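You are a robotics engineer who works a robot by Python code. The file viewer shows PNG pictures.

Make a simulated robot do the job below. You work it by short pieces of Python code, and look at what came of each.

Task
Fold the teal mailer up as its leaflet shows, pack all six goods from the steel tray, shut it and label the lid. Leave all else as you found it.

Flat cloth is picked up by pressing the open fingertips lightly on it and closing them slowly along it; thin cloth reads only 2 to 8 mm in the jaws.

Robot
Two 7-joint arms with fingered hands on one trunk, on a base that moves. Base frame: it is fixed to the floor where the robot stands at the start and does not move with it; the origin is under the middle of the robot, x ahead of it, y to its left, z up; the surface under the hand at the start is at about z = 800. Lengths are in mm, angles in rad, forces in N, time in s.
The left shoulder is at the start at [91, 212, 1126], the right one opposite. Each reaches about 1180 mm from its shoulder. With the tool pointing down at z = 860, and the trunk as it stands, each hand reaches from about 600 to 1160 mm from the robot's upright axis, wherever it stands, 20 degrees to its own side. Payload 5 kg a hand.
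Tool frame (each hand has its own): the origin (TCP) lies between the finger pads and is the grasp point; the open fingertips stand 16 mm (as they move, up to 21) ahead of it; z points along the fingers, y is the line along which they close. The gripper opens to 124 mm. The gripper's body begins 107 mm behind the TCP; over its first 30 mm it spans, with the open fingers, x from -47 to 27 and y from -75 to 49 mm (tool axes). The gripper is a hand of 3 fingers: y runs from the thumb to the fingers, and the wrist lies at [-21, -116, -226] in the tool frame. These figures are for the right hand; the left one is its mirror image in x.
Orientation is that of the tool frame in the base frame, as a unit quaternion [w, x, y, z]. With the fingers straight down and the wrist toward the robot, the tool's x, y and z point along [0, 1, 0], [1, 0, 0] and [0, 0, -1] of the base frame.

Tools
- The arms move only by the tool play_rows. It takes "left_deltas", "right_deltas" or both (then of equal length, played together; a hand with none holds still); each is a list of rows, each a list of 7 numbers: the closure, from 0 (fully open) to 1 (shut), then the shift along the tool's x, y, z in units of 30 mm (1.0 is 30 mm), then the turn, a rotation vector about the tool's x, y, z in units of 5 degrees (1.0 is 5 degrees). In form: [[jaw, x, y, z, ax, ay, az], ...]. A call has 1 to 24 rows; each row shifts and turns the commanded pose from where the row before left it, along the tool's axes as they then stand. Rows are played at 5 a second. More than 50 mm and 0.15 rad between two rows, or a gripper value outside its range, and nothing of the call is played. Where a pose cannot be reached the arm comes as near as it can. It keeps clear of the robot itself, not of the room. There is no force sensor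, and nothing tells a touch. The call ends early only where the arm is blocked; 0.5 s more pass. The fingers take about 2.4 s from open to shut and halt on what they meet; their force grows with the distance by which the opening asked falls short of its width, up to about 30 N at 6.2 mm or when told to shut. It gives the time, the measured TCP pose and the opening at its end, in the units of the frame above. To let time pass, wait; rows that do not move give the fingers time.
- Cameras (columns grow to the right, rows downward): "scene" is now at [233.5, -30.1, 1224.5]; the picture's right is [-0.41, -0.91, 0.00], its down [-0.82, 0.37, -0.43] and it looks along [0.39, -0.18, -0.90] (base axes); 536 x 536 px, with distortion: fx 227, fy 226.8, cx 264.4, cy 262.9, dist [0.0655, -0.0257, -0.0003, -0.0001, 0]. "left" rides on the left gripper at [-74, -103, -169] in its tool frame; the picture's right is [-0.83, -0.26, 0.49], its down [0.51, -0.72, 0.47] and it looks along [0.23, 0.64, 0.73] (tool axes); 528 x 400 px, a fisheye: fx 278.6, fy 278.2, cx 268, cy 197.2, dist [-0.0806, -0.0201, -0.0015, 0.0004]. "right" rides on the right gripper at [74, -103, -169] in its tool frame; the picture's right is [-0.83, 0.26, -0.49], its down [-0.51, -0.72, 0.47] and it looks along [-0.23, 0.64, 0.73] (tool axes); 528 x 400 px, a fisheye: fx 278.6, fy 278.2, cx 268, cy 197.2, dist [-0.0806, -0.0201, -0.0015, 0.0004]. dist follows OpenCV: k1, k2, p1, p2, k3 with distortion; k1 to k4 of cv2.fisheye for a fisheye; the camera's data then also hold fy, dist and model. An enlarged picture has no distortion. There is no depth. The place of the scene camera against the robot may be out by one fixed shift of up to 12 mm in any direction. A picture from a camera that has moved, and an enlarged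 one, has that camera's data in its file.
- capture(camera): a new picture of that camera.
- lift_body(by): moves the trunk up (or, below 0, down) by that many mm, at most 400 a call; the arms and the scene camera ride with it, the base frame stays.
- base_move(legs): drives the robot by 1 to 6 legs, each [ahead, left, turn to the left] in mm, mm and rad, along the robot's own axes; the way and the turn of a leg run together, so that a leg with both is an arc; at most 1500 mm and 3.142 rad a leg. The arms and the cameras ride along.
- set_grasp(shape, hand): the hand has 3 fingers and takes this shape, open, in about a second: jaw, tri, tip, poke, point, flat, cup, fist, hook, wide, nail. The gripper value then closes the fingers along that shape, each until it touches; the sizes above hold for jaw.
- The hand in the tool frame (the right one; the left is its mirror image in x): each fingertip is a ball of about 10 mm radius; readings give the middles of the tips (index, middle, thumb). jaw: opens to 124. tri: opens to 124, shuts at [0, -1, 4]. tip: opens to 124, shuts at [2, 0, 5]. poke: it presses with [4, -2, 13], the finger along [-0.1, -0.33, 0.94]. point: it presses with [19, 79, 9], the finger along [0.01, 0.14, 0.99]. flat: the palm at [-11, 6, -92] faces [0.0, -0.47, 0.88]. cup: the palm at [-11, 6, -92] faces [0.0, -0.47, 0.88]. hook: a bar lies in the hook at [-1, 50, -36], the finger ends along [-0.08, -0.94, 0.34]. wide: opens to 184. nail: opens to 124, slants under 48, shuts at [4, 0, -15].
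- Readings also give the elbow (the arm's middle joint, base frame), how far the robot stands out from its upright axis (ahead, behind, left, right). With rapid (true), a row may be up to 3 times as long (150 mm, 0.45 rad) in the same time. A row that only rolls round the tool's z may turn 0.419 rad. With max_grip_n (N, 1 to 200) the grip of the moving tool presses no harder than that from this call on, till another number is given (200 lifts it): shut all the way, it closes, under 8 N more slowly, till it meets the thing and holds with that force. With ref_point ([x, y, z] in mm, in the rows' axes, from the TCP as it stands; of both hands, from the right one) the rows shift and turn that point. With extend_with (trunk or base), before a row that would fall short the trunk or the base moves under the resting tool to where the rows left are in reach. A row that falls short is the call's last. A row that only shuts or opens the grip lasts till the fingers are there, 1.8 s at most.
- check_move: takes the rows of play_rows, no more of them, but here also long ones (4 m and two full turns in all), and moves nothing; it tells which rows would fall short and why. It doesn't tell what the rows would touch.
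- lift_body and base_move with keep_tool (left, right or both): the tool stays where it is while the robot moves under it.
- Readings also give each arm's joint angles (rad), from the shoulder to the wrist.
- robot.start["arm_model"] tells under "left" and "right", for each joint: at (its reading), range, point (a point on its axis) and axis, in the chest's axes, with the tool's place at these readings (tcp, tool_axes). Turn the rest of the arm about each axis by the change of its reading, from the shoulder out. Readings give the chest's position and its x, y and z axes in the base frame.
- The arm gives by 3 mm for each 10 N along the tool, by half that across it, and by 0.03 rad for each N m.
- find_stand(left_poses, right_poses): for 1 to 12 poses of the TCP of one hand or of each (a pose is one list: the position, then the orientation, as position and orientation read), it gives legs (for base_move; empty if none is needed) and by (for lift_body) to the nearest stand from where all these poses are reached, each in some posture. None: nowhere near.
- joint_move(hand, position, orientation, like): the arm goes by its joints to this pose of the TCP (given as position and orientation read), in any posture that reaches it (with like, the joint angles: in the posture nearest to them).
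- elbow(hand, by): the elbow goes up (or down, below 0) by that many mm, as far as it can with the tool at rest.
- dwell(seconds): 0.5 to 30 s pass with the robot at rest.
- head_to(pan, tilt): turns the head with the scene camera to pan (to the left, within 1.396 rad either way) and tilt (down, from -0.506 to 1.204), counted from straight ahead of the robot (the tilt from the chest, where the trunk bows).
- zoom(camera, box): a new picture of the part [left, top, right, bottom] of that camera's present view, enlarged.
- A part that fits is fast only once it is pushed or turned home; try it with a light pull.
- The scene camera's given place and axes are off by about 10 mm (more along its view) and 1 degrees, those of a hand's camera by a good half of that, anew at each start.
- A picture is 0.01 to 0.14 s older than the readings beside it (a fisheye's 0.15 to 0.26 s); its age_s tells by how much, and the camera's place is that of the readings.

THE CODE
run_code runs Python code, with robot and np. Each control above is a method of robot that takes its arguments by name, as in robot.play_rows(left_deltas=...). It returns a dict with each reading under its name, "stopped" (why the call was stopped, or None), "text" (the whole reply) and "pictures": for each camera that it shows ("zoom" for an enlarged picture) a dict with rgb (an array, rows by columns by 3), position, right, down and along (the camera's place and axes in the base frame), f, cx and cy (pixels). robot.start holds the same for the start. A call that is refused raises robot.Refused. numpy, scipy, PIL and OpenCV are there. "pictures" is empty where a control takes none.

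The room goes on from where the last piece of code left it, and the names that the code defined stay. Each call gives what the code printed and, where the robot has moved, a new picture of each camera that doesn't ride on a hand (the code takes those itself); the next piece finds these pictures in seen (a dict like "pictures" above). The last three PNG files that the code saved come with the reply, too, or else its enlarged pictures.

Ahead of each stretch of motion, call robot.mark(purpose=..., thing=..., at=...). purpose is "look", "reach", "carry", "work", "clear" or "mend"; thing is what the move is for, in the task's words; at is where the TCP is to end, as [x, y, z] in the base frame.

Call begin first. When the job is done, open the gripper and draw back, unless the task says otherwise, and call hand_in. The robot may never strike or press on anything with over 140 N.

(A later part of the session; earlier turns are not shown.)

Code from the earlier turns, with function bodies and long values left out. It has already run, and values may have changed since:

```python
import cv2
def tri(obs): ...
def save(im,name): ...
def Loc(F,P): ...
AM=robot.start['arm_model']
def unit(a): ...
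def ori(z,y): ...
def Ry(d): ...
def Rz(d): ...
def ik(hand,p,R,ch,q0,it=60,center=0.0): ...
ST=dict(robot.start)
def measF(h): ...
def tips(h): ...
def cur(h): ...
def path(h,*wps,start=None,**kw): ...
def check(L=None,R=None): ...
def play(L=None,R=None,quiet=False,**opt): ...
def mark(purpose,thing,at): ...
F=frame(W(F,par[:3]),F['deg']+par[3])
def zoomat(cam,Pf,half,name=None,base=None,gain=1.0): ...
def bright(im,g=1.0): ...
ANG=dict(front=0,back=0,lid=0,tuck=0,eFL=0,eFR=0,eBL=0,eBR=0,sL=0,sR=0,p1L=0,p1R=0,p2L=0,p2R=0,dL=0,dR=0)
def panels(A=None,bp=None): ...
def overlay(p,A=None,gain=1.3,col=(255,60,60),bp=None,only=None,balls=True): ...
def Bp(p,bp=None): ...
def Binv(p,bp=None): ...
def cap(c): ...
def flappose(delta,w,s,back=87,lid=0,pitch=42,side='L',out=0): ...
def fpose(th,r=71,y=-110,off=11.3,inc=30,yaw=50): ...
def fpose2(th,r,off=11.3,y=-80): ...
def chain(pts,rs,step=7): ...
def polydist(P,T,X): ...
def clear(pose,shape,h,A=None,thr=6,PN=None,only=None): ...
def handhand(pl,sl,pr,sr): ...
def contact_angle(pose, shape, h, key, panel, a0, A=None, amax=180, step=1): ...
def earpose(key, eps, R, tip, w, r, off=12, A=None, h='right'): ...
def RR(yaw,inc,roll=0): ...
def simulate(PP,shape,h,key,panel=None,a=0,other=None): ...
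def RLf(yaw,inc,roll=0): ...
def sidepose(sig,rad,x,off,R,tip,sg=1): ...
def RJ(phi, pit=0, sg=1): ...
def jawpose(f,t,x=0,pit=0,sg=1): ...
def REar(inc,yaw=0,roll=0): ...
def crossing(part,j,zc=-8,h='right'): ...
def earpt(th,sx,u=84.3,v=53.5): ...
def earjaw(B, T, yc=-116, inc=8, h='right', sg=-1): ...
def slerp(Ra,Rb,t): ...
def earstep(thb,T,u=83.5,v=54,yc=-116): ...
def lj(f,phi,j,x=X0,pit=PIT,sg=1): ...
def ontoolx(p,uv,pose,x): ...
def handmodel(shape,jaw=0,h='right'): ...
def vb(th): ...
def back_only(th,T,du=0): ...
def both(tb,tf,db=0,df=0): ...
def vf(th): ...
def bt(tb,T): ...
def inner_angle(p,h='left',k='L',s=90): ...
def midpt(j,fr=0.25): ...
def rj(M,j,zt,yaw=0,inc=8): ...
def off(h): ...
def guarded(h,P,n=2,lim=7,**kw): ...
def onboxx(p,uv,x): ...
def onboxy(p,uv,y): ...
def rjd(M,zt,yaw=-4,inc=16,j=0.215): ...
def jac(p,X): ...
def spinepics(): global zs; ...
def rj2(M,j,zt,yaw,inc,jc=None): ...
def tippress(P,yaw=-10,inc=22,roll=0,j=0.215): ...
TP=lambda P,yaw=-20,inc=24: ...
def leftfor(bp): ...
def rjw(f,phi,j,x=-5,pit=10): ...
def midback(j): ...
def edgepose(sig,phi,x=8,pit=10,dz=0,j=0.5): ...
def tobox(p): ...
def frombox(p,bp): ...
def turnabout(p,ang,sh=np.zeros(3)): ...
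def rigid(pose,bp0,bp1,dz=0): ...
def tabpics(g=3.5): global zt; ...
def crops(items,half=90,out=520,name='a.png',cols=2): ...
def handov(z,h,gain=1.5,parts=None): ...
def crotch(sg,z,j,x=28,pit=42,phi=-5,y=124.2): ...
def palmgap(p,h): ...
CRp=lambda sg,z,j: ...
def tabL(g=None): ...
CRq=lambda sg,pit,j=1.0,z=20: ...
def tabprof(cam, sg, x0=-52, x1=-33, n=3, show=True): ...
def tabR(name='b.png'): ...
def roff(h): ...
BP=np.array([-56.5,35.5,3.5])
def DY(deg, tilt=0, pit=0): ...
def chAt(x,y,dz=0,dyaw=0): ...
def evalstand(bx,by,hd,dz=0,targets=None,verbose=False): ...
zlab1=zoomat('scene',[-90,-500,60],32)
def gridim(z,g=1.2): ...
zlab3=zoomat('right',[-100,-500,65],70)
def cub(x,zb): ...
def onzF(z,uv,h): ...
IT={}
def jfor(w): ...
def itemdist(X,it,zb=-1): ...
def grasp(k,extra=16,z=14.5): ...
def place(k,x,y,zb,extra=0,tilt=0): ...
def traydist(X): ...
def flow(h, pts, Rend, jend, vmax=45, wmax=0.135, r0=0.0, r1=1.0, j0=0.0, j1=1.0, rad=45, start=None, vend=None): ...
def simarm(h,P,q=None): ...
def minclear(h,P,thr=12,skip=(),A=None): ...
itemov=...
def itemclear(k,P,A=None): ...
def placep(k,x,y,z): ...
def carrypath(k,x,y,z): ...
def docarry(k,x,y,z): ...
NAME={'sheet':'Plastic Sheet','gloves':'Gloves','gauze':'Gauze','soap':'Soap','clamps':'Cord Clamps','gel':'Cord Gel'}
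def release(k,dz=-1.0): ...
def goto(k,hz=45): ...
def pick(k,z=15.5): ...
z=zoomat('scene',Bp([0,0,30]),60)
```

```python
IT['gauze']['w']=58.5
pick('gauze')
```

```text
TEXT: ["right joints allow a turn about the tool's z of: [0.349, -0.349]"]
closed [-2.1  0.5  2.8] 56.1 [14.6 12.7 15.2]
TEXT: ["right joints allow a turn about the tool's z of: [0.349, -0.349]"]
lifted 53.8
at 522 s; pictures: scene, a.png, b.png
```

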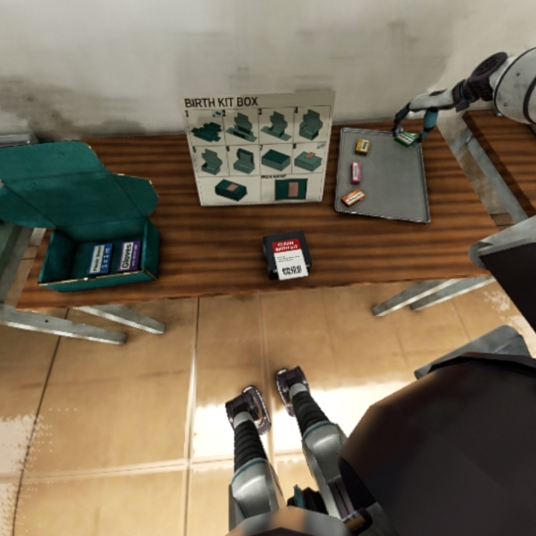

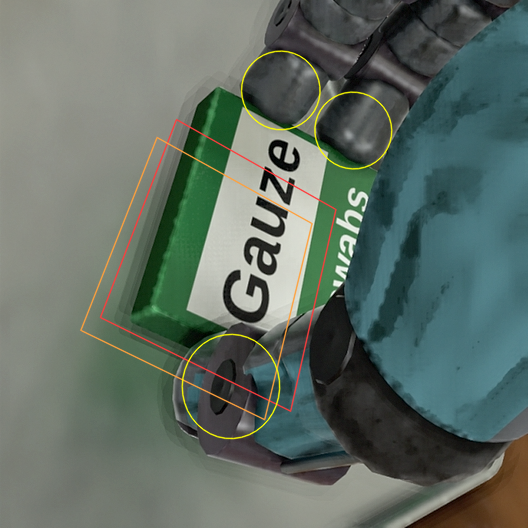

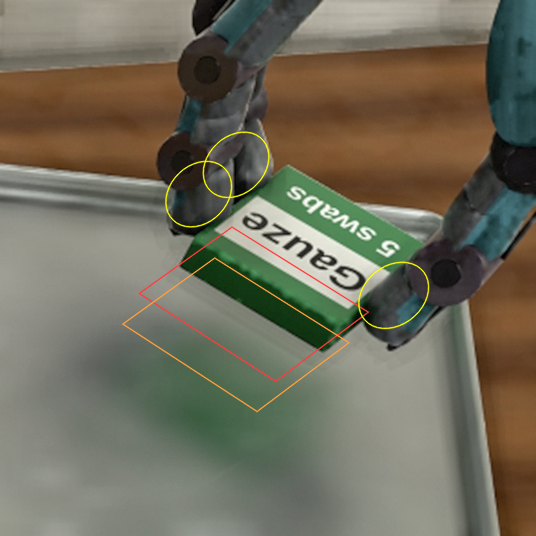

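```python
if docarry('gauze',-25,30,30.5):
    print(Binv(measF('right')[0]).round(1),[Binv(t).round(1) for t in tips('right')])
    z=zoomat('right',Bp([-20,30,20]),100); save(overlay(z,gain=2,only=['base','front','back','inL','inR']),'b.png')
```

```text
32 (array([ 1.45,  0.12, -1.61,  1.48,  1.06, -0.81,  0.15]), np.float64(0.0), np.float64(0.18), np.float64(0.18)) {'mid-inL': 11.6} {}
TEXT: ["right joints allow a turn about the tool's z of: [0.698, -3.491]"]
TEXT: ["right joints allow a turn about the tool's z of: [2.094, -1.92]"]
off [1.2 1.5 2.3] w 53.7
[-25.7  33.4  32.8] [array([-33.7,  68.4,  27.9]), array([-11.1,  69. ,  28.4]), array([-25.7,  -6.5,  28.8])]
at 529 s; pictures: scene, b.png
```

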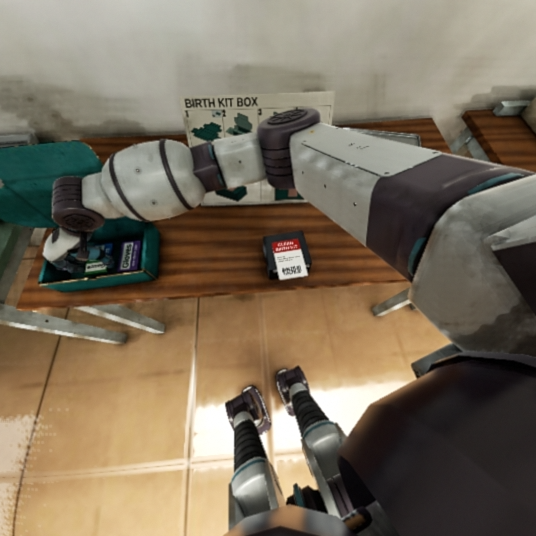

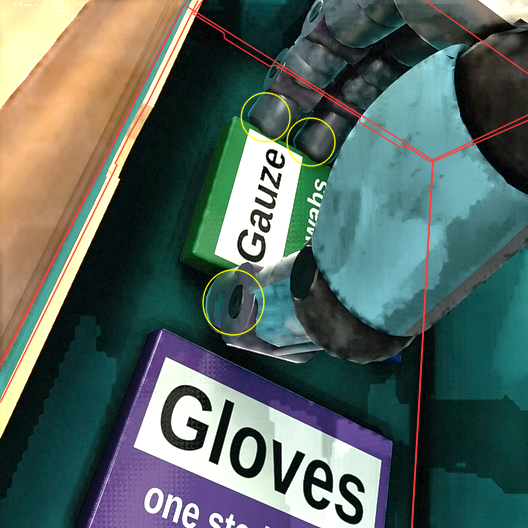

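```python
release('gauze',dz=-2); print(ST['right_width'])
if goto('soap'):
    z=zoomat('right',[*IT['soap']['c'],5],70); save(itemov(z),'a.png')
z=zoomat('scene',Bp([0,0,30]),45); save(bright(z['rgb'],2),'b.png'); zin=z
```

```text
TEXT: ["right joints allow a turn about the tool's z of: [2.094, -1.92]"]
58.3
30 (array([ 1.47,  1.13, -1.5 ,  0.85,  2.33, -1.03, -1.42]), np.float64(0.0), np.float64(0.22), np.float64(0.18)) {'mid-inL': 10.8}
TEXT: ["right joints allow a turn about the tool's z of: [0.873, -3.316]"]
TEXT: ["right joints allow a turn about the tool's z of: [0.698, -0.524]"]
off [0.3 0.7 2.8]
at 537 s; pictures: scene, a.png, b.png
```

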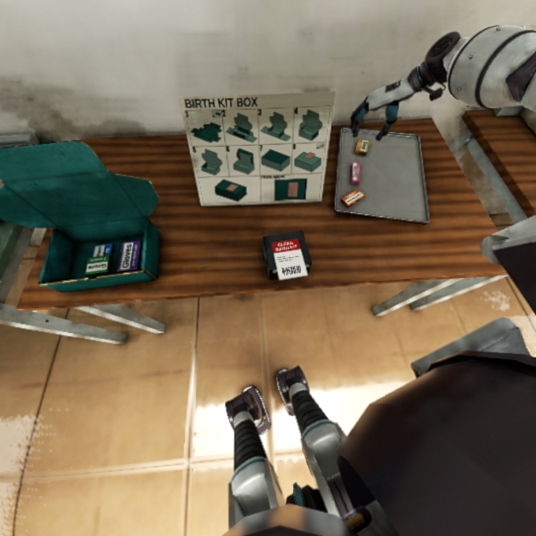

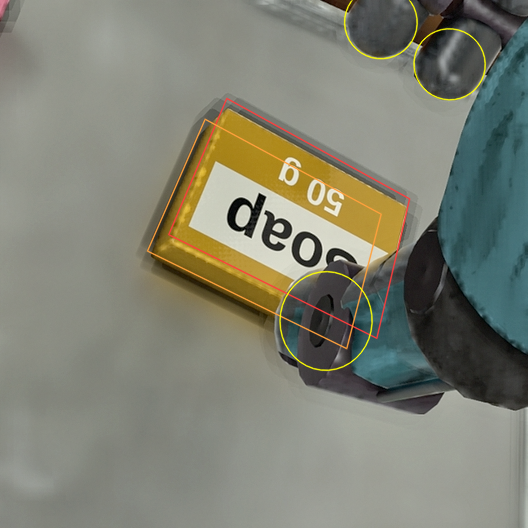

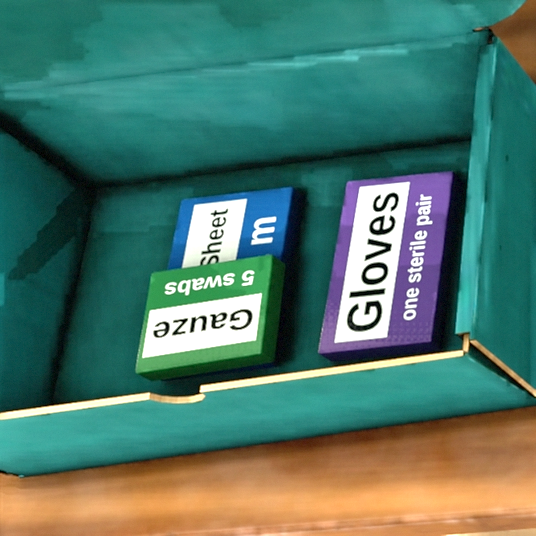

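```python
for n,uv,h in (('gauze back',(152,271),24),('gauze back',(272,255),24),('gauze front',(138,364),24),('sheet back',(181,199),12),('sheet back',(294,187),12),('gloves back',(347,181),12),('gloves back',(453,172),12),('gloves front',(321,352),12),('floor back L',(93,186),0),('floor back R',(470,138),0)):
    print(n,Binv(onzF(zin,uv,h)).round(1))
a=np.radians(IT['soap']['g']); IT['soap']['c']=IT['soap']['c']-2.5*np.array([np.cos(a),np.sin(a)]); IT['soap']['w']=43
pick('soap',z=16.5)
```

```text
gauze back [11.7 60.8 24. ]
gauze back [12.3  1.9 24. ]
gauze front [-39.7  58.6  24. ]
sheet back [60.5 62.5 12. ]
sheet back [59.4  4.2 12. ]
gloves back [ 59.1 -23.2  12. ]
gloves back [ 56.7 -78.5  12. ]
gloves front [-39.7 -22.   12. ]
floor back L [ 83.6 120.4   0. ]
floor back R [ 85.3 -79.4   0. ]
TEXT: ["right joints allow a turn about the tool's z of: [0.698, -0.349]"]
closed [0.5 1.2 2.5] 40.8 [14.6 13.8 15.3]
TEXT: ["right joints allow a turn about the tool's z of: [0.698, -0.524]"]
lifted 40.6
at 541 s; pictures: scene, a.png, b.png
```

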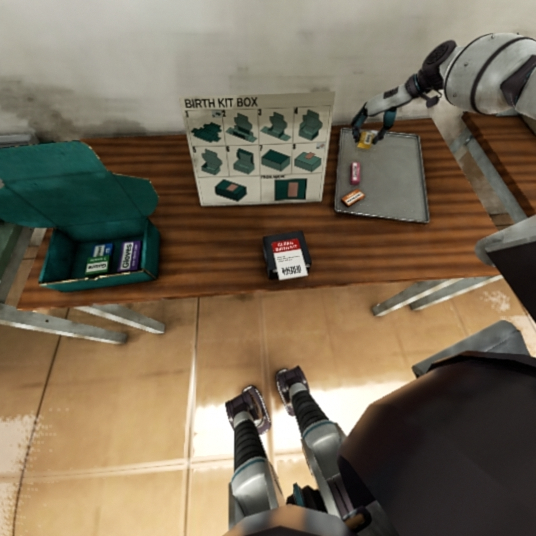

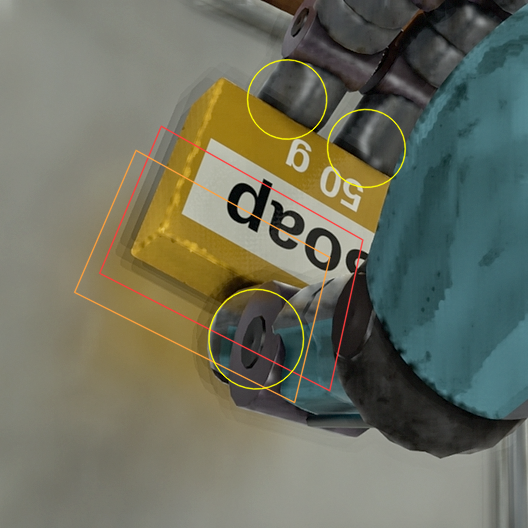

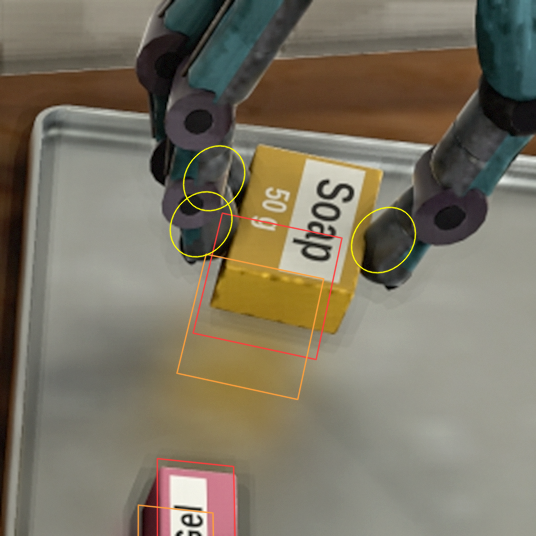

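```python
if docarry('soap',-17,29,44):
    print(Binv(measF('right')[0]).round(1),[Binv(t).round(1) for t in tips('right')])
    z=zoomat('right',Bp([-20,30,30]),90); save(bright(z['rgb'],2),'b.png')
    z=zoomat('scene',Bp([-20,30,30]),25); save(bright(z['rgb'],2),'a.png')
```

```text
30 (array([ 1.46,  0.12, -1.59,  1.48,  1.08, -0.82,  0.13]), np.float64(0.0), np.float64(0.23), np.float64(0.19)) {} {}
TEXT: ["right joints allow a turn about the tool's z of: [1.047, -3.316]"]
TEXT: ["right joints allow a turn about the tool's z of: [2.618, -1.92]"]
off [0.7 1.6 0.9] w 40.6
[-18.2  32.6  44.9] [array([-27.3,  63.1,  39.8]), array([-2.3, 62.5, 39.7]), array([-18.4,   2.3,  41.2])]
at 548 s; pictures: scene, b.png, a.png
```

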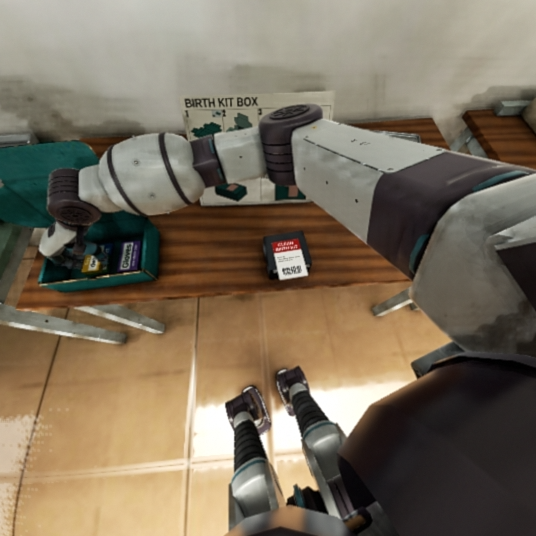

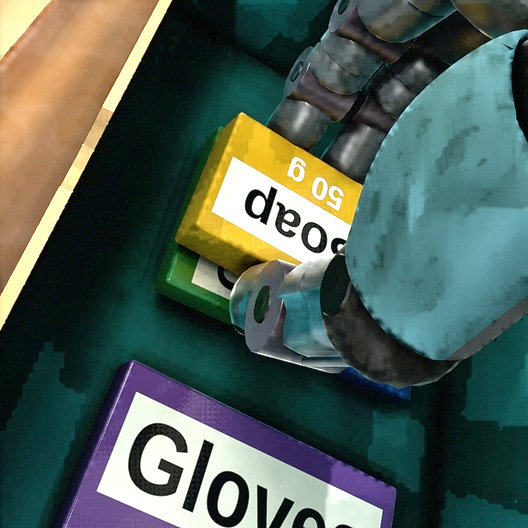

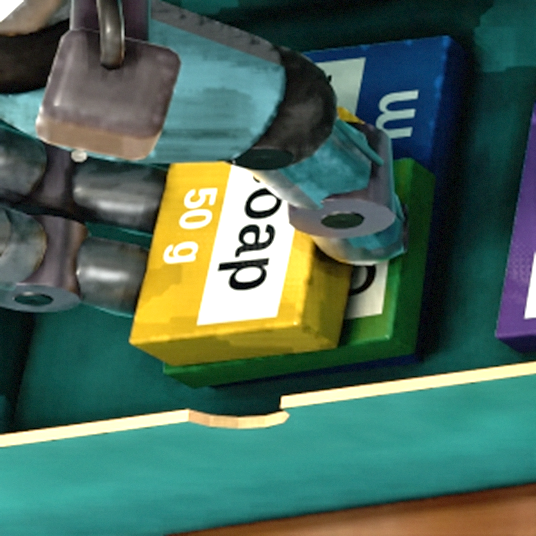

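```python
c=cur('right'); play(R=path('right',(c[0]+[0,0,-3],None,None,1)),quiet=True)
release('soap',dz=0); print(ST['right_width'])
if goto('clamps'):
    z=zoomat('right',[*IT['clamps']['c'],5],70); save(itemov(z),'a.png')
z=zoomat('scene',Bp([0,0,30]),45); save(bright(z['rgb'],2),'b.png'); zin=z
```

```text
TEXT: ["right joints allow a turn about the tool's z of: [2.618, -1.92]"]
TEXT: ["right joints allow a turn about the tool's z of: [2.618, -1.92]"]
49.2
24 (array([ 1.34,  1.62, -1.61,  2.  ,  0.96, -0.44,  0.55]), np.float64(0.0), np.float64(0.1), np.float64(0.11)) {}
TEXT: ["right joints allow a turn about the tool's z of: [2.618, 0.0]"]
off [0.4 1.5 1.4]
at 555 s; pictures: scene, a.png, b.png
```

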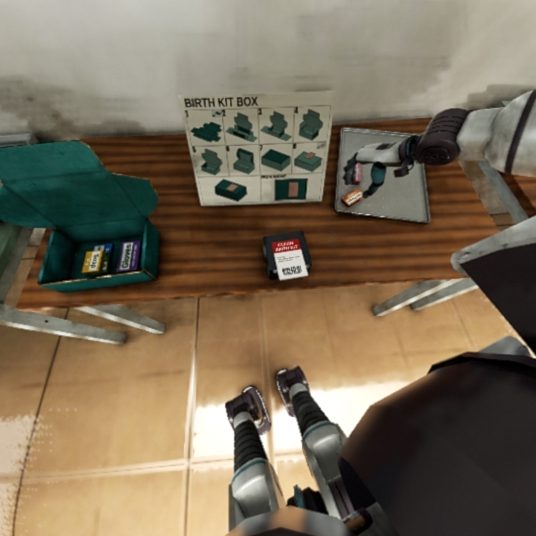

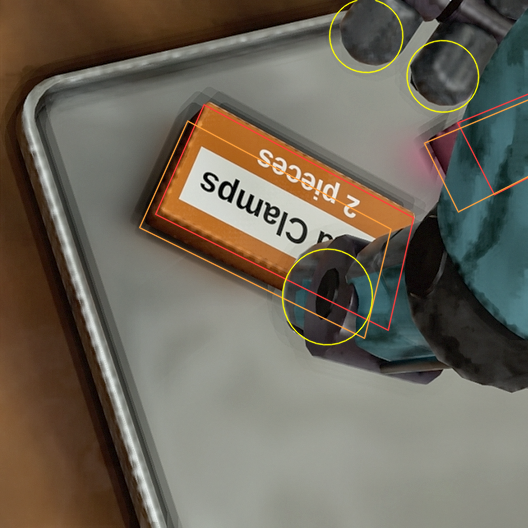

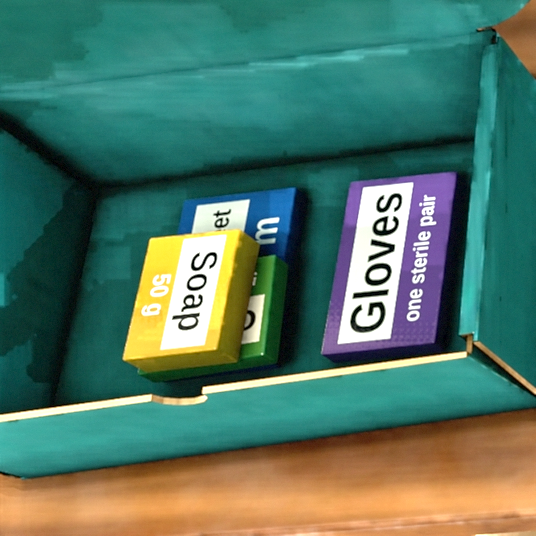

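```python
IT['clamps']['w']=35
pick('clamps',z=16)
```

```text
TEXT: ["right joints allow a turn about the tool's z of: [2.618, 0.0]"]
closed [0.7 2.6 3.1] 34.6 [14.8 14.8 16. ]
TEXT: ["right joints allow a turn about the tool's z of: [2.618, 0.0]"]
lifted 34.5
at 559 s; pictures: scene, a.png, b.png
```

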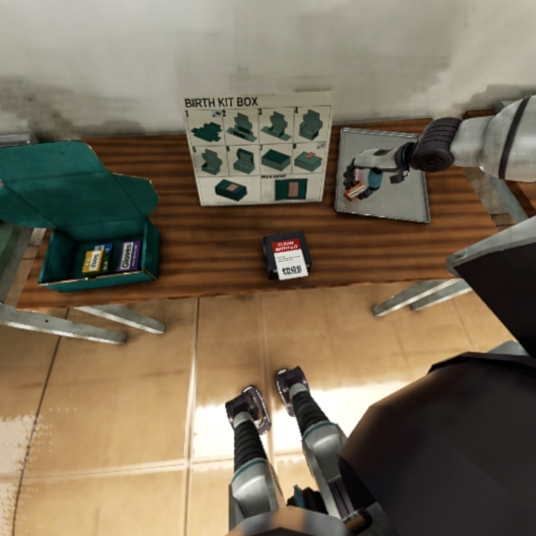

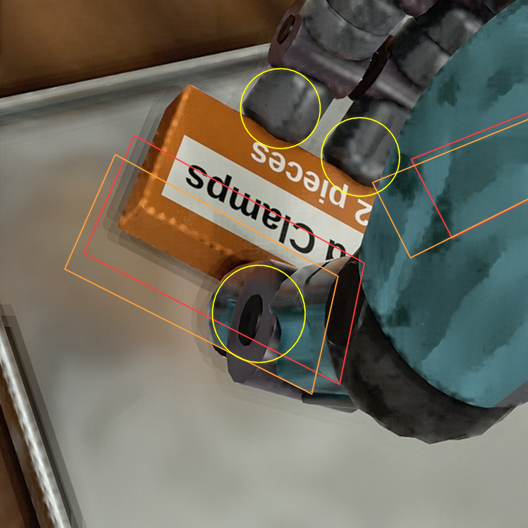

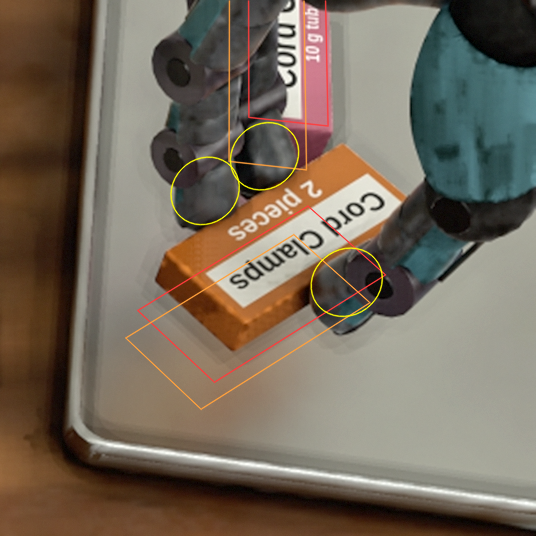

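```python
sp=[Binv(onzF(zin,uv,41)) for uv in ((149,238),(243,229),(222,345),(123,358))]; print(np.round(sp))
cs=np.mean(sp,0)-[4,0,0]; soapIn=dict(c=Bp(cs)[:2],g=BP[2]+90,w=44,l=65,h=42)
for k,y,z in (('clamps',-56,30),('gel',-56,44)):
    p=placep(k,5,y,z); p=(p[0],p[1],jfor(IT[k]['w']+7)); S=np.vstack(list(handmodel('jaw',p[2],'right').values())); X=p[0]+S[:,:3]@p[1].T
    d=(itemdist(X,soapIn,0)-S[:,3]).min(); print(k,d,clear(p,'jaw','right',thr=12))
    if k=='clamps': dc=d
if dc>2 and docarry('clamps',5,-56,30):
    print(Binv(measF('right')[0]).round(1),[Binv(t).round(1) for t in tips('right')])
    z=zoomat('right',Bp([0,-50,20]),90); save(bright(z['rgb'],2),'b.png')
```

```text
[[ 21.  54.  41.]
 [ 19.   8.  41.]
 [-43.   9.  41.]
 [-44.  55.  41.]]
clamps 1.6902559470354834 {'th-p1R': 7.7, 'th-inR': 5.4}
gel 10.04976307247798 {'th-inR': 10.6}
at 559 s; pictures: none, as the robot has not moved
```

```python
if docarry('clamps',5,-58,30):
    print(Binv(measF('right')[0]).round(1),[Binv(t).round(1) for t in tips('right')])
    z=zoomat('right',Bp([0,-50,20]),90); save(bright(z['rgb'],2),'b.png')
```

```text
23 (array([ 1.4 ,  0.3 , -1.54,  1.62,  1.07, -0.84,  0.07]), np.float64(0.0), np.float64(0.12), np.float64(0.13)) {'th-inR': 7.6, 'th-p1R': 10.1} {}
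TEXT: ["right joints allow a turn about the tool's z of: [1.92, -2.967]"]
off [-0.6  3.8  1.1] w 34.5
[  2.6 -52.1  31.1] [array([ -5.3, -26.7,  27.1]), array([ 18.9, -26.5,  26.9]), array([  2.5, -78.2,  27.9])]
at 564 s; pictures: scene, b.png
```

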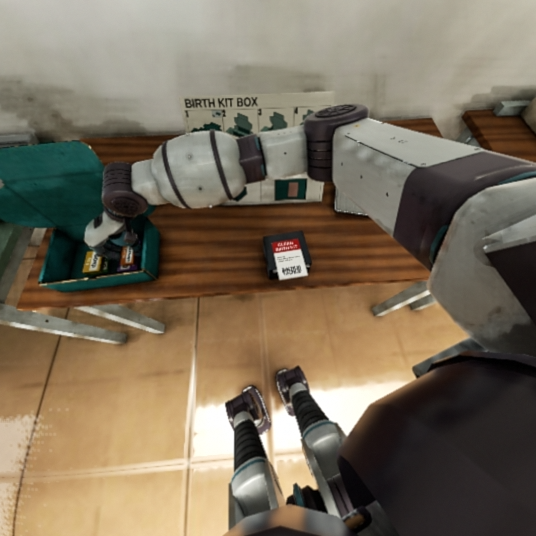

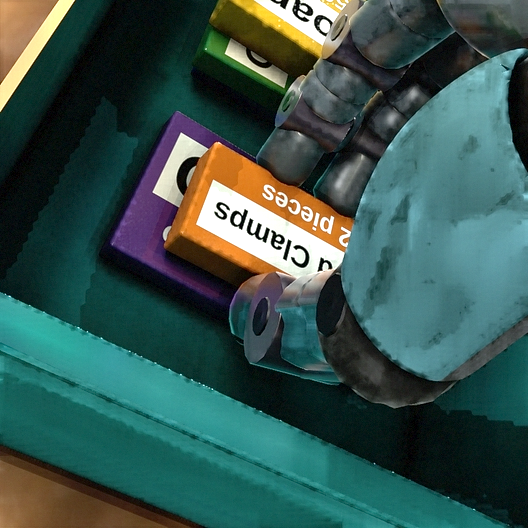

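```python
IT['clamps']['w']=34
release('clamps',dz=-1.5); print(ST['right_width'])
if goto('gel'):
    z=zoomat('right',[*IT['gel']['c'],5],70); save(itemov(z),'a.png')
z=zoomat('scene',Bp([0,0,30]),45); save(bright(z['rgb'],2),'b.png'); zin=z
```

```text
TEXT: ["right joints allow a turn about the tool's z of: [1.92, -2.967]"]
40.9
25 (array([ 1.4 ,  1.37, -1.52,  1.4 ,  2.24, -0.88, -1.34]), np.float64(0.0), np.float64(0.26), np.float64(0.13)) {'th-p1R': 11.2, 'th-inR': 8.7}
TEXT: ["right joints allow a turn about the tool's z of: [2.618, -3.316]"]
TEXT: ["right joints allow a turn about the tool's z of: [0.524, -2.094]"]
off [1.  2.2 1.5]
at 571 s; pictures: scene, a.png, b.png
```

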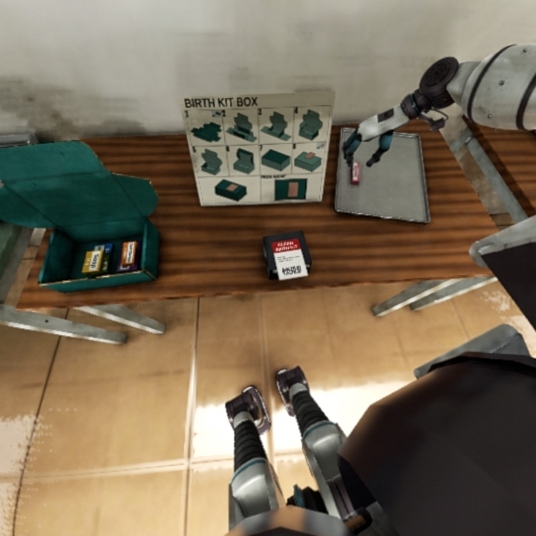

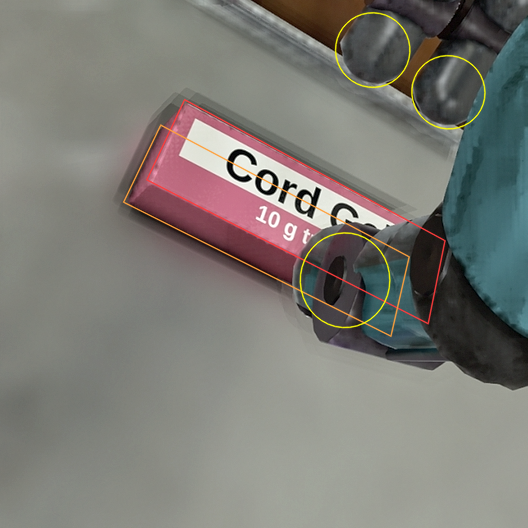

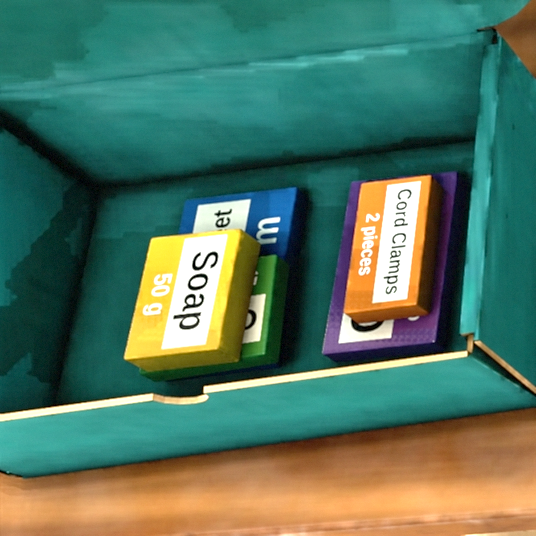

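```python
cp=np.array([Binv(onzF(zin,uv,25)) for uv in ((362,182),(431,175),(417,306),(345,311))]); print(cp.round(),cp.mean(0))
IT['gel']['w']=25.5
pick('gel',z=17)
if 18<ST['right_width']<30 and docarry('gel',cp.mean(0)[0]-3,-55.5,43):
    print(Binv(measF('right')[0]).round(1),[Binv(t).round(1) for t in tips('right')])
    z=zoomat('right',Bp([0,-50,35]),90); save(bright(z['rgb'],2),'b.png')
    z=zoomat('scene',Bp([0,-50,35]),25); save(bright(z['rgb'],2),'c.png')
```

```text
[[ 49. -37.  25.]
 [ 48. -72.  25.]
 [-27. -72.  25.]
 [-25. -37.  25.]] [ 11.28 -54.53  25.  ]
TEXT: ["right joints allow a turn about the tool's z of: [0.524, -2.094]"]
closed [0.9 2.  2.8] 21.8 [15.3 15.3 16.2]
TEXT: ["right joints allow a turn about the tool's z of: [0.524, -2.094]"]
lifted 21.5
25 (array([ 1.46,  0.3 , -1.59,  1.63,  1.1 , -0.81,  0.1 ]), np.float64(0.0), np.float64(0.23), np.float64(0.14)) {} {}
TEXT: ["right joints allow a turn about the tool's z of: [2.443, -3.316]"]
TEXT: ["right joints allow a turn about the tool's z of: [1.92, -2.967]"]
off [0.6 3.6 2.1] w 21.5
[  7.1 -50.   45.1] [array([ -1.8, -29.6,  40.7]), array([ 23.5, -29.8,  40.6]), array([  7.3, -72.4,  41.5])]
at 581 s; pictures: scene, a.png, b.png, c.png
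```

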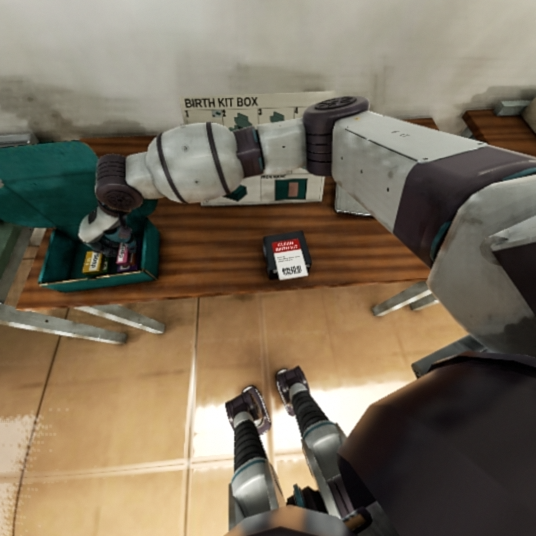

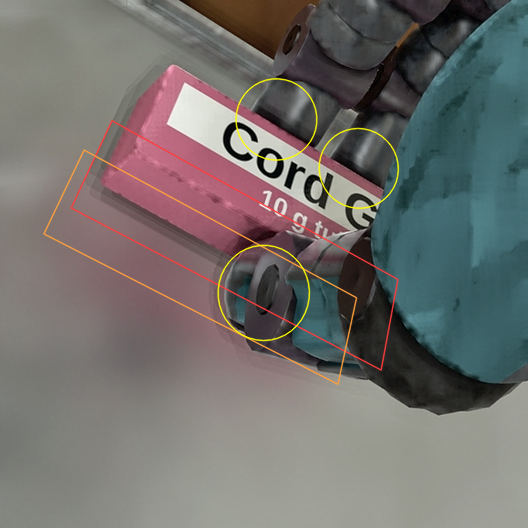

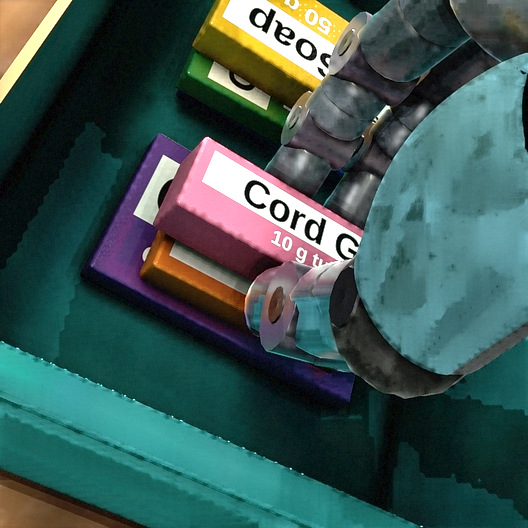

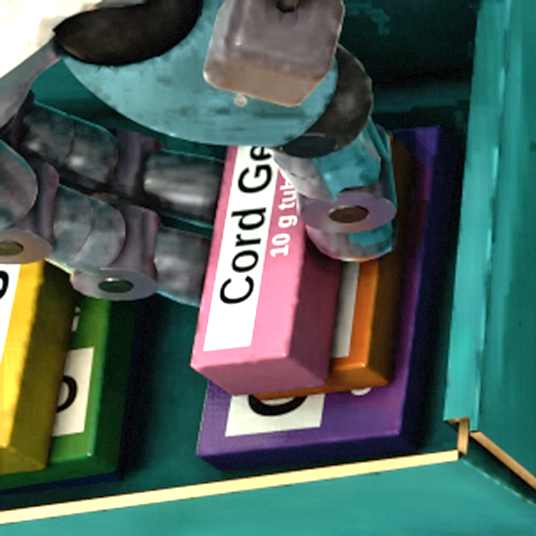

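```python
c=cur('right'); play(R=path('right',(c[0]+[0,-2.5,-3.5],None,None,1)),quiet=True); print(off('right'))
release('gel',dz=0); print(ST['right_width'])
z=zoomat('right',Bp([0,-50,35]),90); save(bright(z['rgb'],2),'a.png')
zl1=cap('left'); save(overlay(zl1,gain=1.5,balls=False),'b.png')
zl=zoomat('scene',[190,-440,120],75); save(bright(zl['rgb'],1.1),'c.png')
```

```text
TEXT: ["right joints allow a turn about the tool's z of: [1.92, -2.967]"]
[-0.07  3.48  5.15]
TEXT: ["right joints allow a turn about the tool's z of: [1.92, -2.967]"]
30.2
at 583 s; pictures: scene, a.png, b.png, c.png
```

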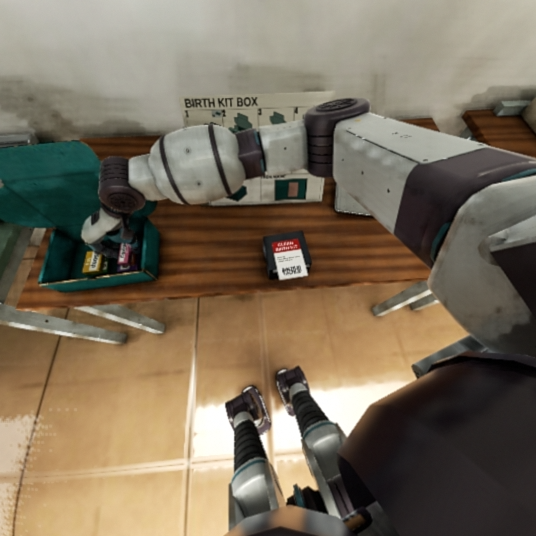

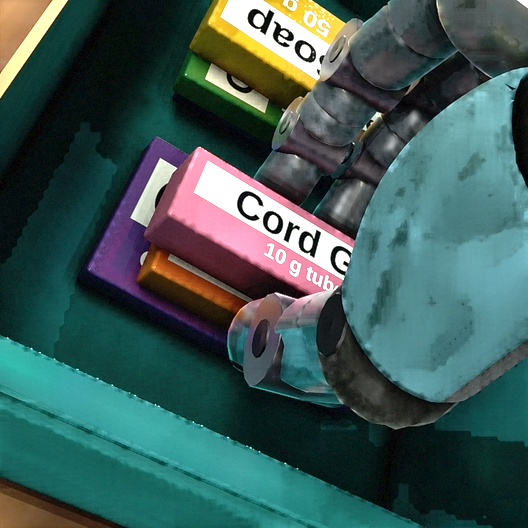

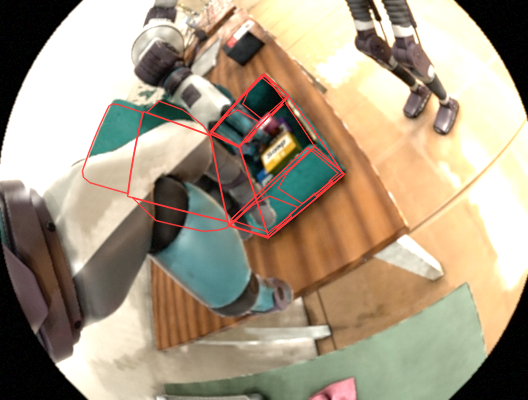

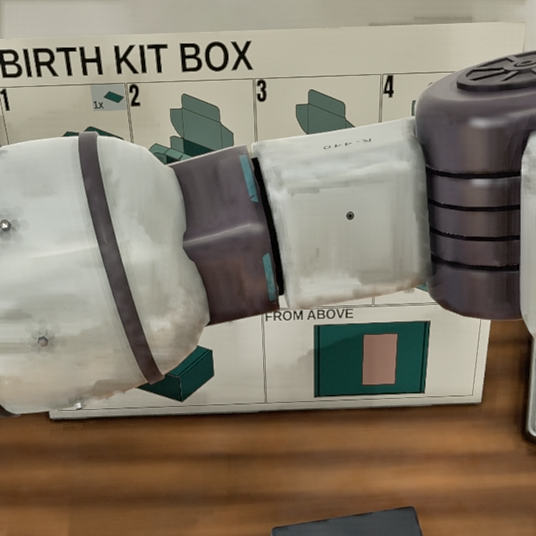

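```python
print(np.array(AM['right']['range']).T.round(2))
def lidframe(psi,back=None):
    b=np.radians(ANG['back'] if back is None else back); t=np.radians(psi)
    H=np.array([81+80.5*np.cos(b),0,80.5*np.sin(b)]); return H,np.array([np.cos(t),0,np.sin(t)]),np.array([-np.sin(t),0,np.cos(t)])
def tipsT(j,h):
    M=handmodel('jaw',j,h); return [M[k][0,:3] for k in ('idx','mid','th')]
def dustpose(sg,d,psi,gam,pit,c=0,a=110,st=50,back=None,j=None):
    h='left' if sg>0 else 'right'; H,e,n=lidframe(psi,back); Y=np.array([0,sg,0.]); t=np.radians(d); g=np.radians(gam); p=np.radians(pit)
    u=n*np.sin(t)+Y*np.cos(t); m=n*np.cos(t)-Y*np.sin(t); ty=m*np.cos(g)-u*np.sin(g); w=u*np.cos(g)+m*np.sin(g)
    R=ori(-(e*np.cos(p)+w*np.sin(p)),ty); C=H+Y*117
    th=C+a*e+st*u-m*(11.1+c)
    jj=1.0
    for jj in np.arange(1.0,0,-0.005):
        i,mi,t0=tipsT(jj,h); ds=[]
        for f in (i,mi):
            X=th+R@(f-t0)-C; ds.append(X@m if X@u>0 else min(X@n,np.linalg.norm(X-e*(X@e))))
            if X@u>0 and X@Y<0: ds[-1]=min(ds[-1],X@n)
        if min(ds)>=11.1+c: break
    i,mi,t0=tipsT(jj,h)
    return (Bp(th-R@t0),Rz(BP[2])@R,float(jj if j is None else j))
def AA(psi,dR,dL,back=None,tuck=0):
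    b=ANG['back'] if back is None else back; return {'back':b,'lid':psi-b,'dR':dR,'dL':dL,'tuck':tuck}
SEQ=[(0,82,45,20,5),(0,82,45,20,0),(20,82,36,20,0),(45,82,24,20,0),(70,82,10,20,0),(92,82,0,20,0),(92,100,0,20,0),(92,120,0,20,0),(92,135,0,20,0)]
for d,psi,gam,pit,c in SEQ:
    p=dustpose(-1,d,psi,gam,pit,c); print(d,psi,round(p[2],2),Binv(p[0]).round(),clear(p,'jaw','right',AA(psi,d,d),thr=8))
def trystand(bx,by,hd,dz,seq,h,q0,verbose=False):
    ch=chAt(bx,by,dz,hd-19.89); q=np.array(q0); out=[]
    for p in seq:
        for it in range(2): q,e,m,J=ik(h,p[0],p[1],ch,q,it=40,center=0.1)
        out.append(round(float(m if e<1 else -e/100),2))
        if verbose: print('  ',q.round(2),round(e,1),J[3].round())
    return out
SR=[dustpose(-1,*s) for s in SEQ][::-1]; SL=[dustpose(1,max(s[0],31),*s[1:]) for s in SEQ][::-1]
for bx in (-700,-620,-540):
    print(bx,trystand(bx,0,3.5,0,SR,'right',[1.2,0.97,-1.5,1.98,0.41,-0.45,-0.38]),trystand(bx,0,3.5,0,SL,'left',[0.65,0.77,-0.75,2.0,0.72,-0.76,-1.02]))
```

```text
[[-1.15 -0.4  -2.57  0.03 -2.86 -2.01 -3.  ]
 [ 2.97  2.57  2.57  2.51  2.86  2.01  3.  ]]
0 82 0.67 [  96. -146.  194.] {'mid-lid': 6.2, 'mid-dR': 6.6, 'th-dR': 3.1}
0 82 0.79 [  96. -151.  194.] {'mid-lid': 2.7, 'mid-dR': 1.2, 'th-dR': -1.9}
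20 82 0.85 [  84. -152.  196.] {'mid-dR': 1.3, 'th-dR': -1.9}
45 82 0.91 [  68. -146.  198.] {'mid-dR': 1.4, 'th-dR': -1.9}
70 82 0.96 [  56. -132.  200.] {'idx-dR': 5.0, 'mid-dR': 1.2, 'th-dR': -1.9}
92 82 0.99 [  52. -115.  200.] {'idx-dR': 1.1, 'mid-dR': 1.1, 'th-dR': -1.9}
92 100 0.99 [  16. -115.  183.] {'idx-dR': 1.1, 'mid-dR': 1.1, 'th-dR': -1.9}
92 120 0.99 [ -15. -115.  153.] {'idx-dR': 1.1, 'mid-dR': 1.1, 'th-dR': -1.9}
92 135 0.99 [ -30. -115.  124.] {'idx-dR': 1.1, 'mid-dR': 1.1, 'th-dR': -1.9}
-700 [0.29, 0.3, 0.46, 0.72, 0.82, 0.69, 0.53, 0.41, 0.42] [0.29, 0.3, 0.46, 0.72, 0.77, 0.67, 0.65, 0.74, 0.75]
-620 [0.14, 0.12, 0.26, 0.5, 0.59, 0.69, 0.61, 0.5, 0.5] [0.14, 0.12, 0.26, 0.5, 0.59, 0.7, 0.71, 0.68, 0.68]
-540 [0.01, -0.31, 0.08, 0.3, 0.37, 0.47, 0.6, 0.57, 0.58] [0.01, -0.29, 0.08, 0.3, 0.38, 0.48, 0.52, 0.47, 0.46]
at 583 s; pictures: none, as the robot has not moved
```

```python
print(handmodel('jaw',0.99,'right')['th'][:5].round(1))
p=dustpose(-1,92,82,0,20); S=handmodel('jaw',p[2],'right')['th']; X=p[0]+S[:,:3]@p[1].T; P,T=panels(AA(82,92,92))['dR']; print((polydist(P,T,X)-S[:,3]).round(1))
print(trystand(-740,0,3.5,0,SR,'right',[1.2,0.97,-1.5,1.98,0.41,-0.45,-0.38],True))
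```

```text
[[  0.  -11.6   4.   10. ]
 [  0.  -15.1  -3.7  10. ]
 [  0.  -18.6 -11.3  10. ]
 [  0.  -22.2 -19.   10. ]
 [  0.  -22.2 -19.   10. ]]
[-1.9  1.6  5.1  8.6  8.6 11.9 16.7 22.4 28.6 35.1 35.1 40.4 46.  52.  58.1 64.4 70.8 77.3]
   [ 0.91  1.01 -1.14  2.14 -0.04 -0.43 -0.22] 0.0 [-489. -587.  301.]
   [ 1.23  1.02 -1.3   2.12  0.58 -0.54 -0.44] 0.0 [-435. -587.  364.]
   [ 1.43  0.94 -1.31  1.95  1.27 -0.76 -0.73] 0.0 [-380. -559.  400.]
   [ 1.47  0.79 -1.2   1.67  1.61 -1.07 -0.86] 0.0 [-331. -506.  393.]
   [ 1.41  0.76 -1.09  1.57  1.74 -1.21 -1.17] 0.0 [-331. -496.  374.]
   [ 1.41  0.71 -1.05  1.43  1.83 -1.36 -1.42] 0.0 [-319. -477.  367.]
   [ 1.46  0.64 -1.08  1.26  1.92 -1.52 -1.69] 0.0 [-296. -448.  376.]
   [ 1.52  0.57 -1.14  1.1   1.98 -1.64 -1.91] 0.0 [-273. -417.  392.]
   [ 1.52  0.57 -1.15  1.1   1.99 -1.63 -1.91] 0.0 [-272. -415.  393.]
[0.37, 0.39, 0.57, 0.85, 0.79, 0.65, 0.49, 0.37, 0.37]
at 583 s; pictures: none, as the robot has not moved
```

```python
c=cur('right')
P=flow('right',[c[0]+[0,0,115],[-70,-200,230]],DY(98,0,0)@Ry(-0),0.62,r0=0.4,r1=1,j0=0.4,j1=1,rad=50)
print(len(P),simarm('right',P),minclear('right',P))
q=simarm('right',P)[0]; ql=np.array(ST['left_joint angles']); cl=cur('left')
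for s in np.linspace(0,1,6):
    ch=chAt(-542-193*s,-426+420*s,0,-16.4*s); q,e,m,J=ik('right',P[-1][0],P[-1][1],ch,q); ql,el,ml,JL=ik('left',cl[0],cl[1],ch,ql); print(q.round(2),round(e,1),round(m,2),J[3].round(),'|',round(el,1),round(ml,2))
if check(None,P).startswith('every'):
    mark('clear','Cord Gel',P[-1][0]); play(R=P,quiet=True)
    z=zoomat('scene',Bp([0,0,30]),45); save(bright(z['rgb'],2),'b.png')
```

```text
8 (array([ 1.63,  0.71, -1.45,  2.15,  1.35, -0.99,  0.07]), np.float64(0.0), np.float64(0.37), np.float64(0.09)) {}
[ 1.63  0.71 -1.45  2.15  1.34 -0.99  0.07] 0.0 0.37 [  20. -751.  434.] | 0.0 0.36
[ 1.63  0.83 -1.44  2.14  1.49 -0.97 -0.15] 0.0 0.37 [ -61. -754.  443.] | 0.0 0.49
[ 1.62  0.93 -1.42  2.1   1.64 -0.99 -0.39] 0.0 0.42 [-149. -739.  450.] | 0.0 0.6
[ 1.61  1.   -1.4   2.01  1.78 -1.04 -0.64] 0.0 0.5 [-237. -705.  455.] | 0.0 0.67
[ 1.61  1.02 -1.38  1.88  1.9  -1.12 -0.86] 0.0 0.63 [-315. -653.  457.] | 0.0 0.7
[ 1.61  1.01 -1.36  1.71  1.98 -1.23 -1.06] 0.0 0.78 [-381. -586.  458.] | 0.0 0.67
every row is in reach
right fingertips at the last pose, as now bent (base frame): [[439.0, -202.0, 1028.0], [463.0, -206.0, 1028.0], [440.0, -256.0, 1029.0]]
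TEXT: ["right joints allow a turn about the tool's z of: [2.618, -3.316]"]
at 586 s; pictures: scene, b.png
```

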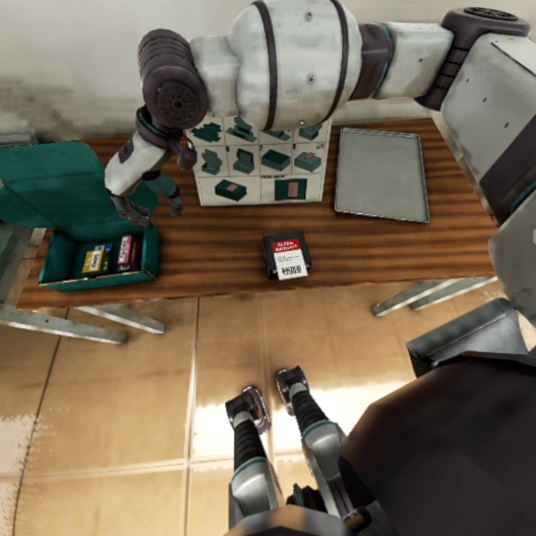

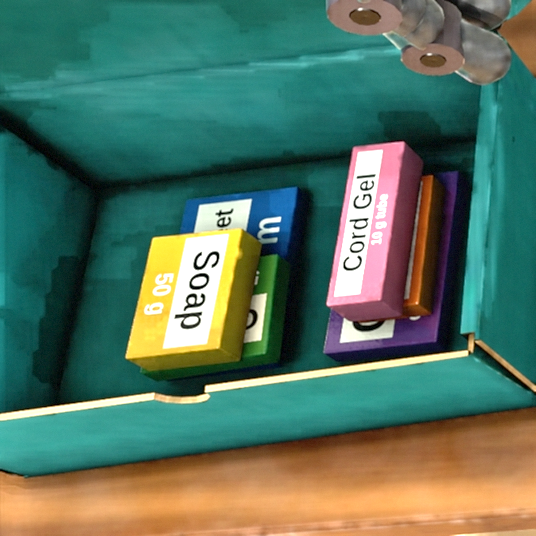

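```python
Hm=cv2.getPerspectiveTransform(np.float32([(143,183),(477,170),(461,379),(143,390)]),np.float32([(82.6,128.1),(82.6,-128.1),(-82.6,-128.1),(-82.6,128.1)]))
L=cv2.perspectiveTransform(np.float32([[(286,210),(383,207),(375,352),(282,354),(288,383),(317,381)]]),Hm)[0]; print(L.round(1),L[:4].mean(0))
zlab4=zoomat('scene',[-100,-500,65],32)
save(np.hstack([gridim(zlab1,1.0),gridim(zlab4,1.0)]),'a.png'); save(gridim(zlab3,1.0),'b.png')
z=zoomat('scene',[150,-320,45],26); save(bright(z['rgb'],1.3),'c.png')
```

```text
[[ 57.7  17.1]
 [ 57.2 -57.8]
 [-57.8 -57.8]
 [-56.7  16.5]
 [-80.9  10.9]
 [-80.1 -12.4]] [  0.1  -20.48]
at 586 s; pictures: a.png, b.png, c.png
```

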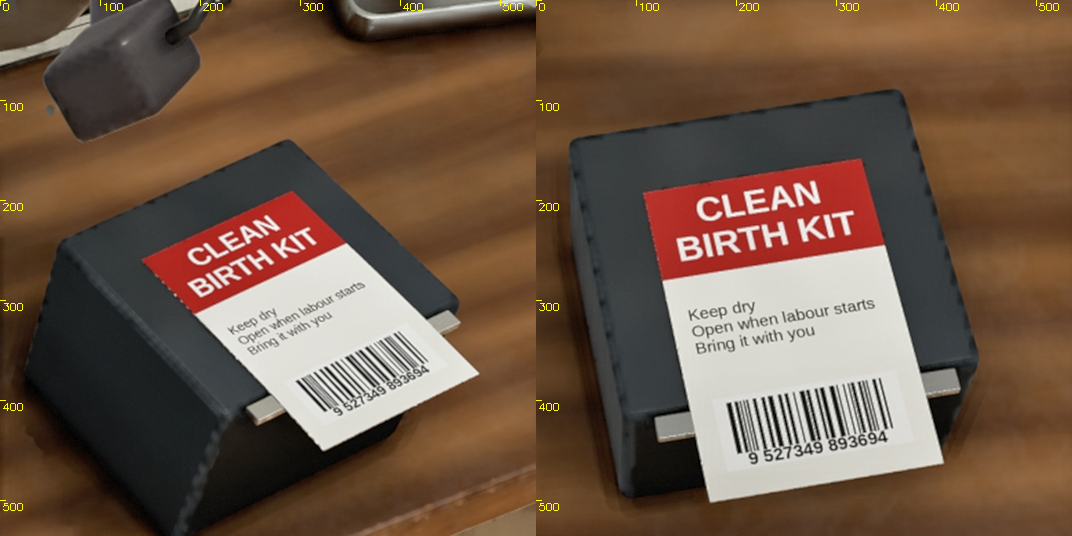

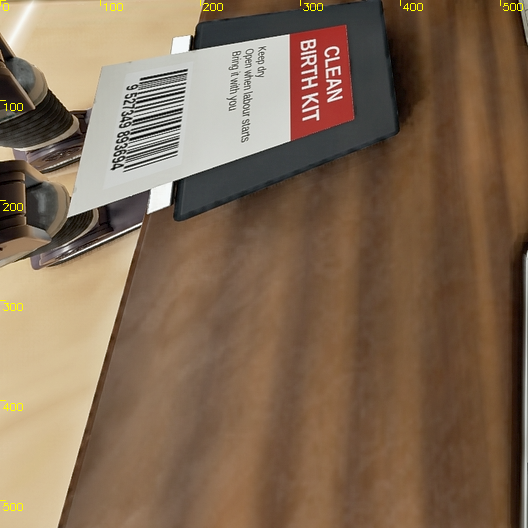

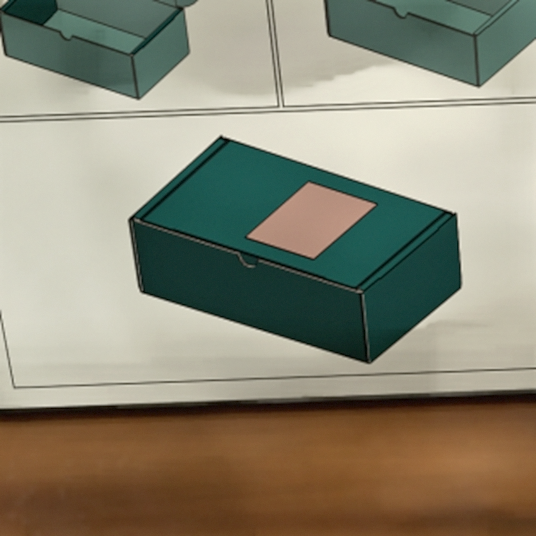

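```python
LC={}
for n,o in (('FL',[(zlab1,(142,259)),(zlab4,(107,192)),(zlab3,(353,24))]),('FR',[(zlab1,(293,191)),(zlab4,(326,159)),(zlab3,(355,120))]),('NR',[(zlab1,(479,374)),(zlab4,(407,463)),(zlab3,(68,218))]),('NL',[(zlab1,(325,451)),(zlab4,(173,502)),(zlab3,(99,66))]),
 ('barL',[(zlab1,(256,421)),(zlab4,(122,438)),(zlab3,(173,38))]),('barR',[(zlab1,(460,323)),(zlab4,(424,390)),(zlab3,(147,213))]),('dispFR',[(zlab1,(291,141)),(zlab4,(365,91)),(zlab3,(399,130))])):
    X,res=tri(o); LC[n]=Loc(F,X); print(n,LC[n].round(1),res.round(1))
Lc=np.mean([LC[k] for k in ('FL','FR','NR','NL')],0); Lu=unit(LC['FL']+LC['FR']-LC['NL']-LC['NR']); print(Lc,Lu,np.linalg.norm(LC['FL']-LC['NL']),np.linalg.norm(LC['FL']-LC['FR']),np.degrees(np.arctan2(Lu[1],Lu[0])),(LC['barL']-LC['NL'])@Lu)
```

```text
FL [ -66.1 -446.1   68. ] [2.5 0.8 2.7]
FR [ -61.  -522.4   69.2] [1.1 0.4 0.7]
NR [-175.2 -532.9   68.9] [1.  0.7 0.4]
NL [-183.4 -456.4   70.2] [1.1 0.9 0.3]
barL [-159.3 -442.4   68.8] [0.6 0.7 0.2]
barR [-150.2 -541.9   69. ] [0.9 0.4 0.7]
dispFR [ -33.5 -539.4   67.3] [2.  0.7 2.2]
[-121.43 -489.46   69.11] [ 1.    0.09 -0.01] 117.71317252912489 76.45820362711352 5.137103070114565 25.176680500489155
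at 586 s; pictures: none, as the robot has not moved
```

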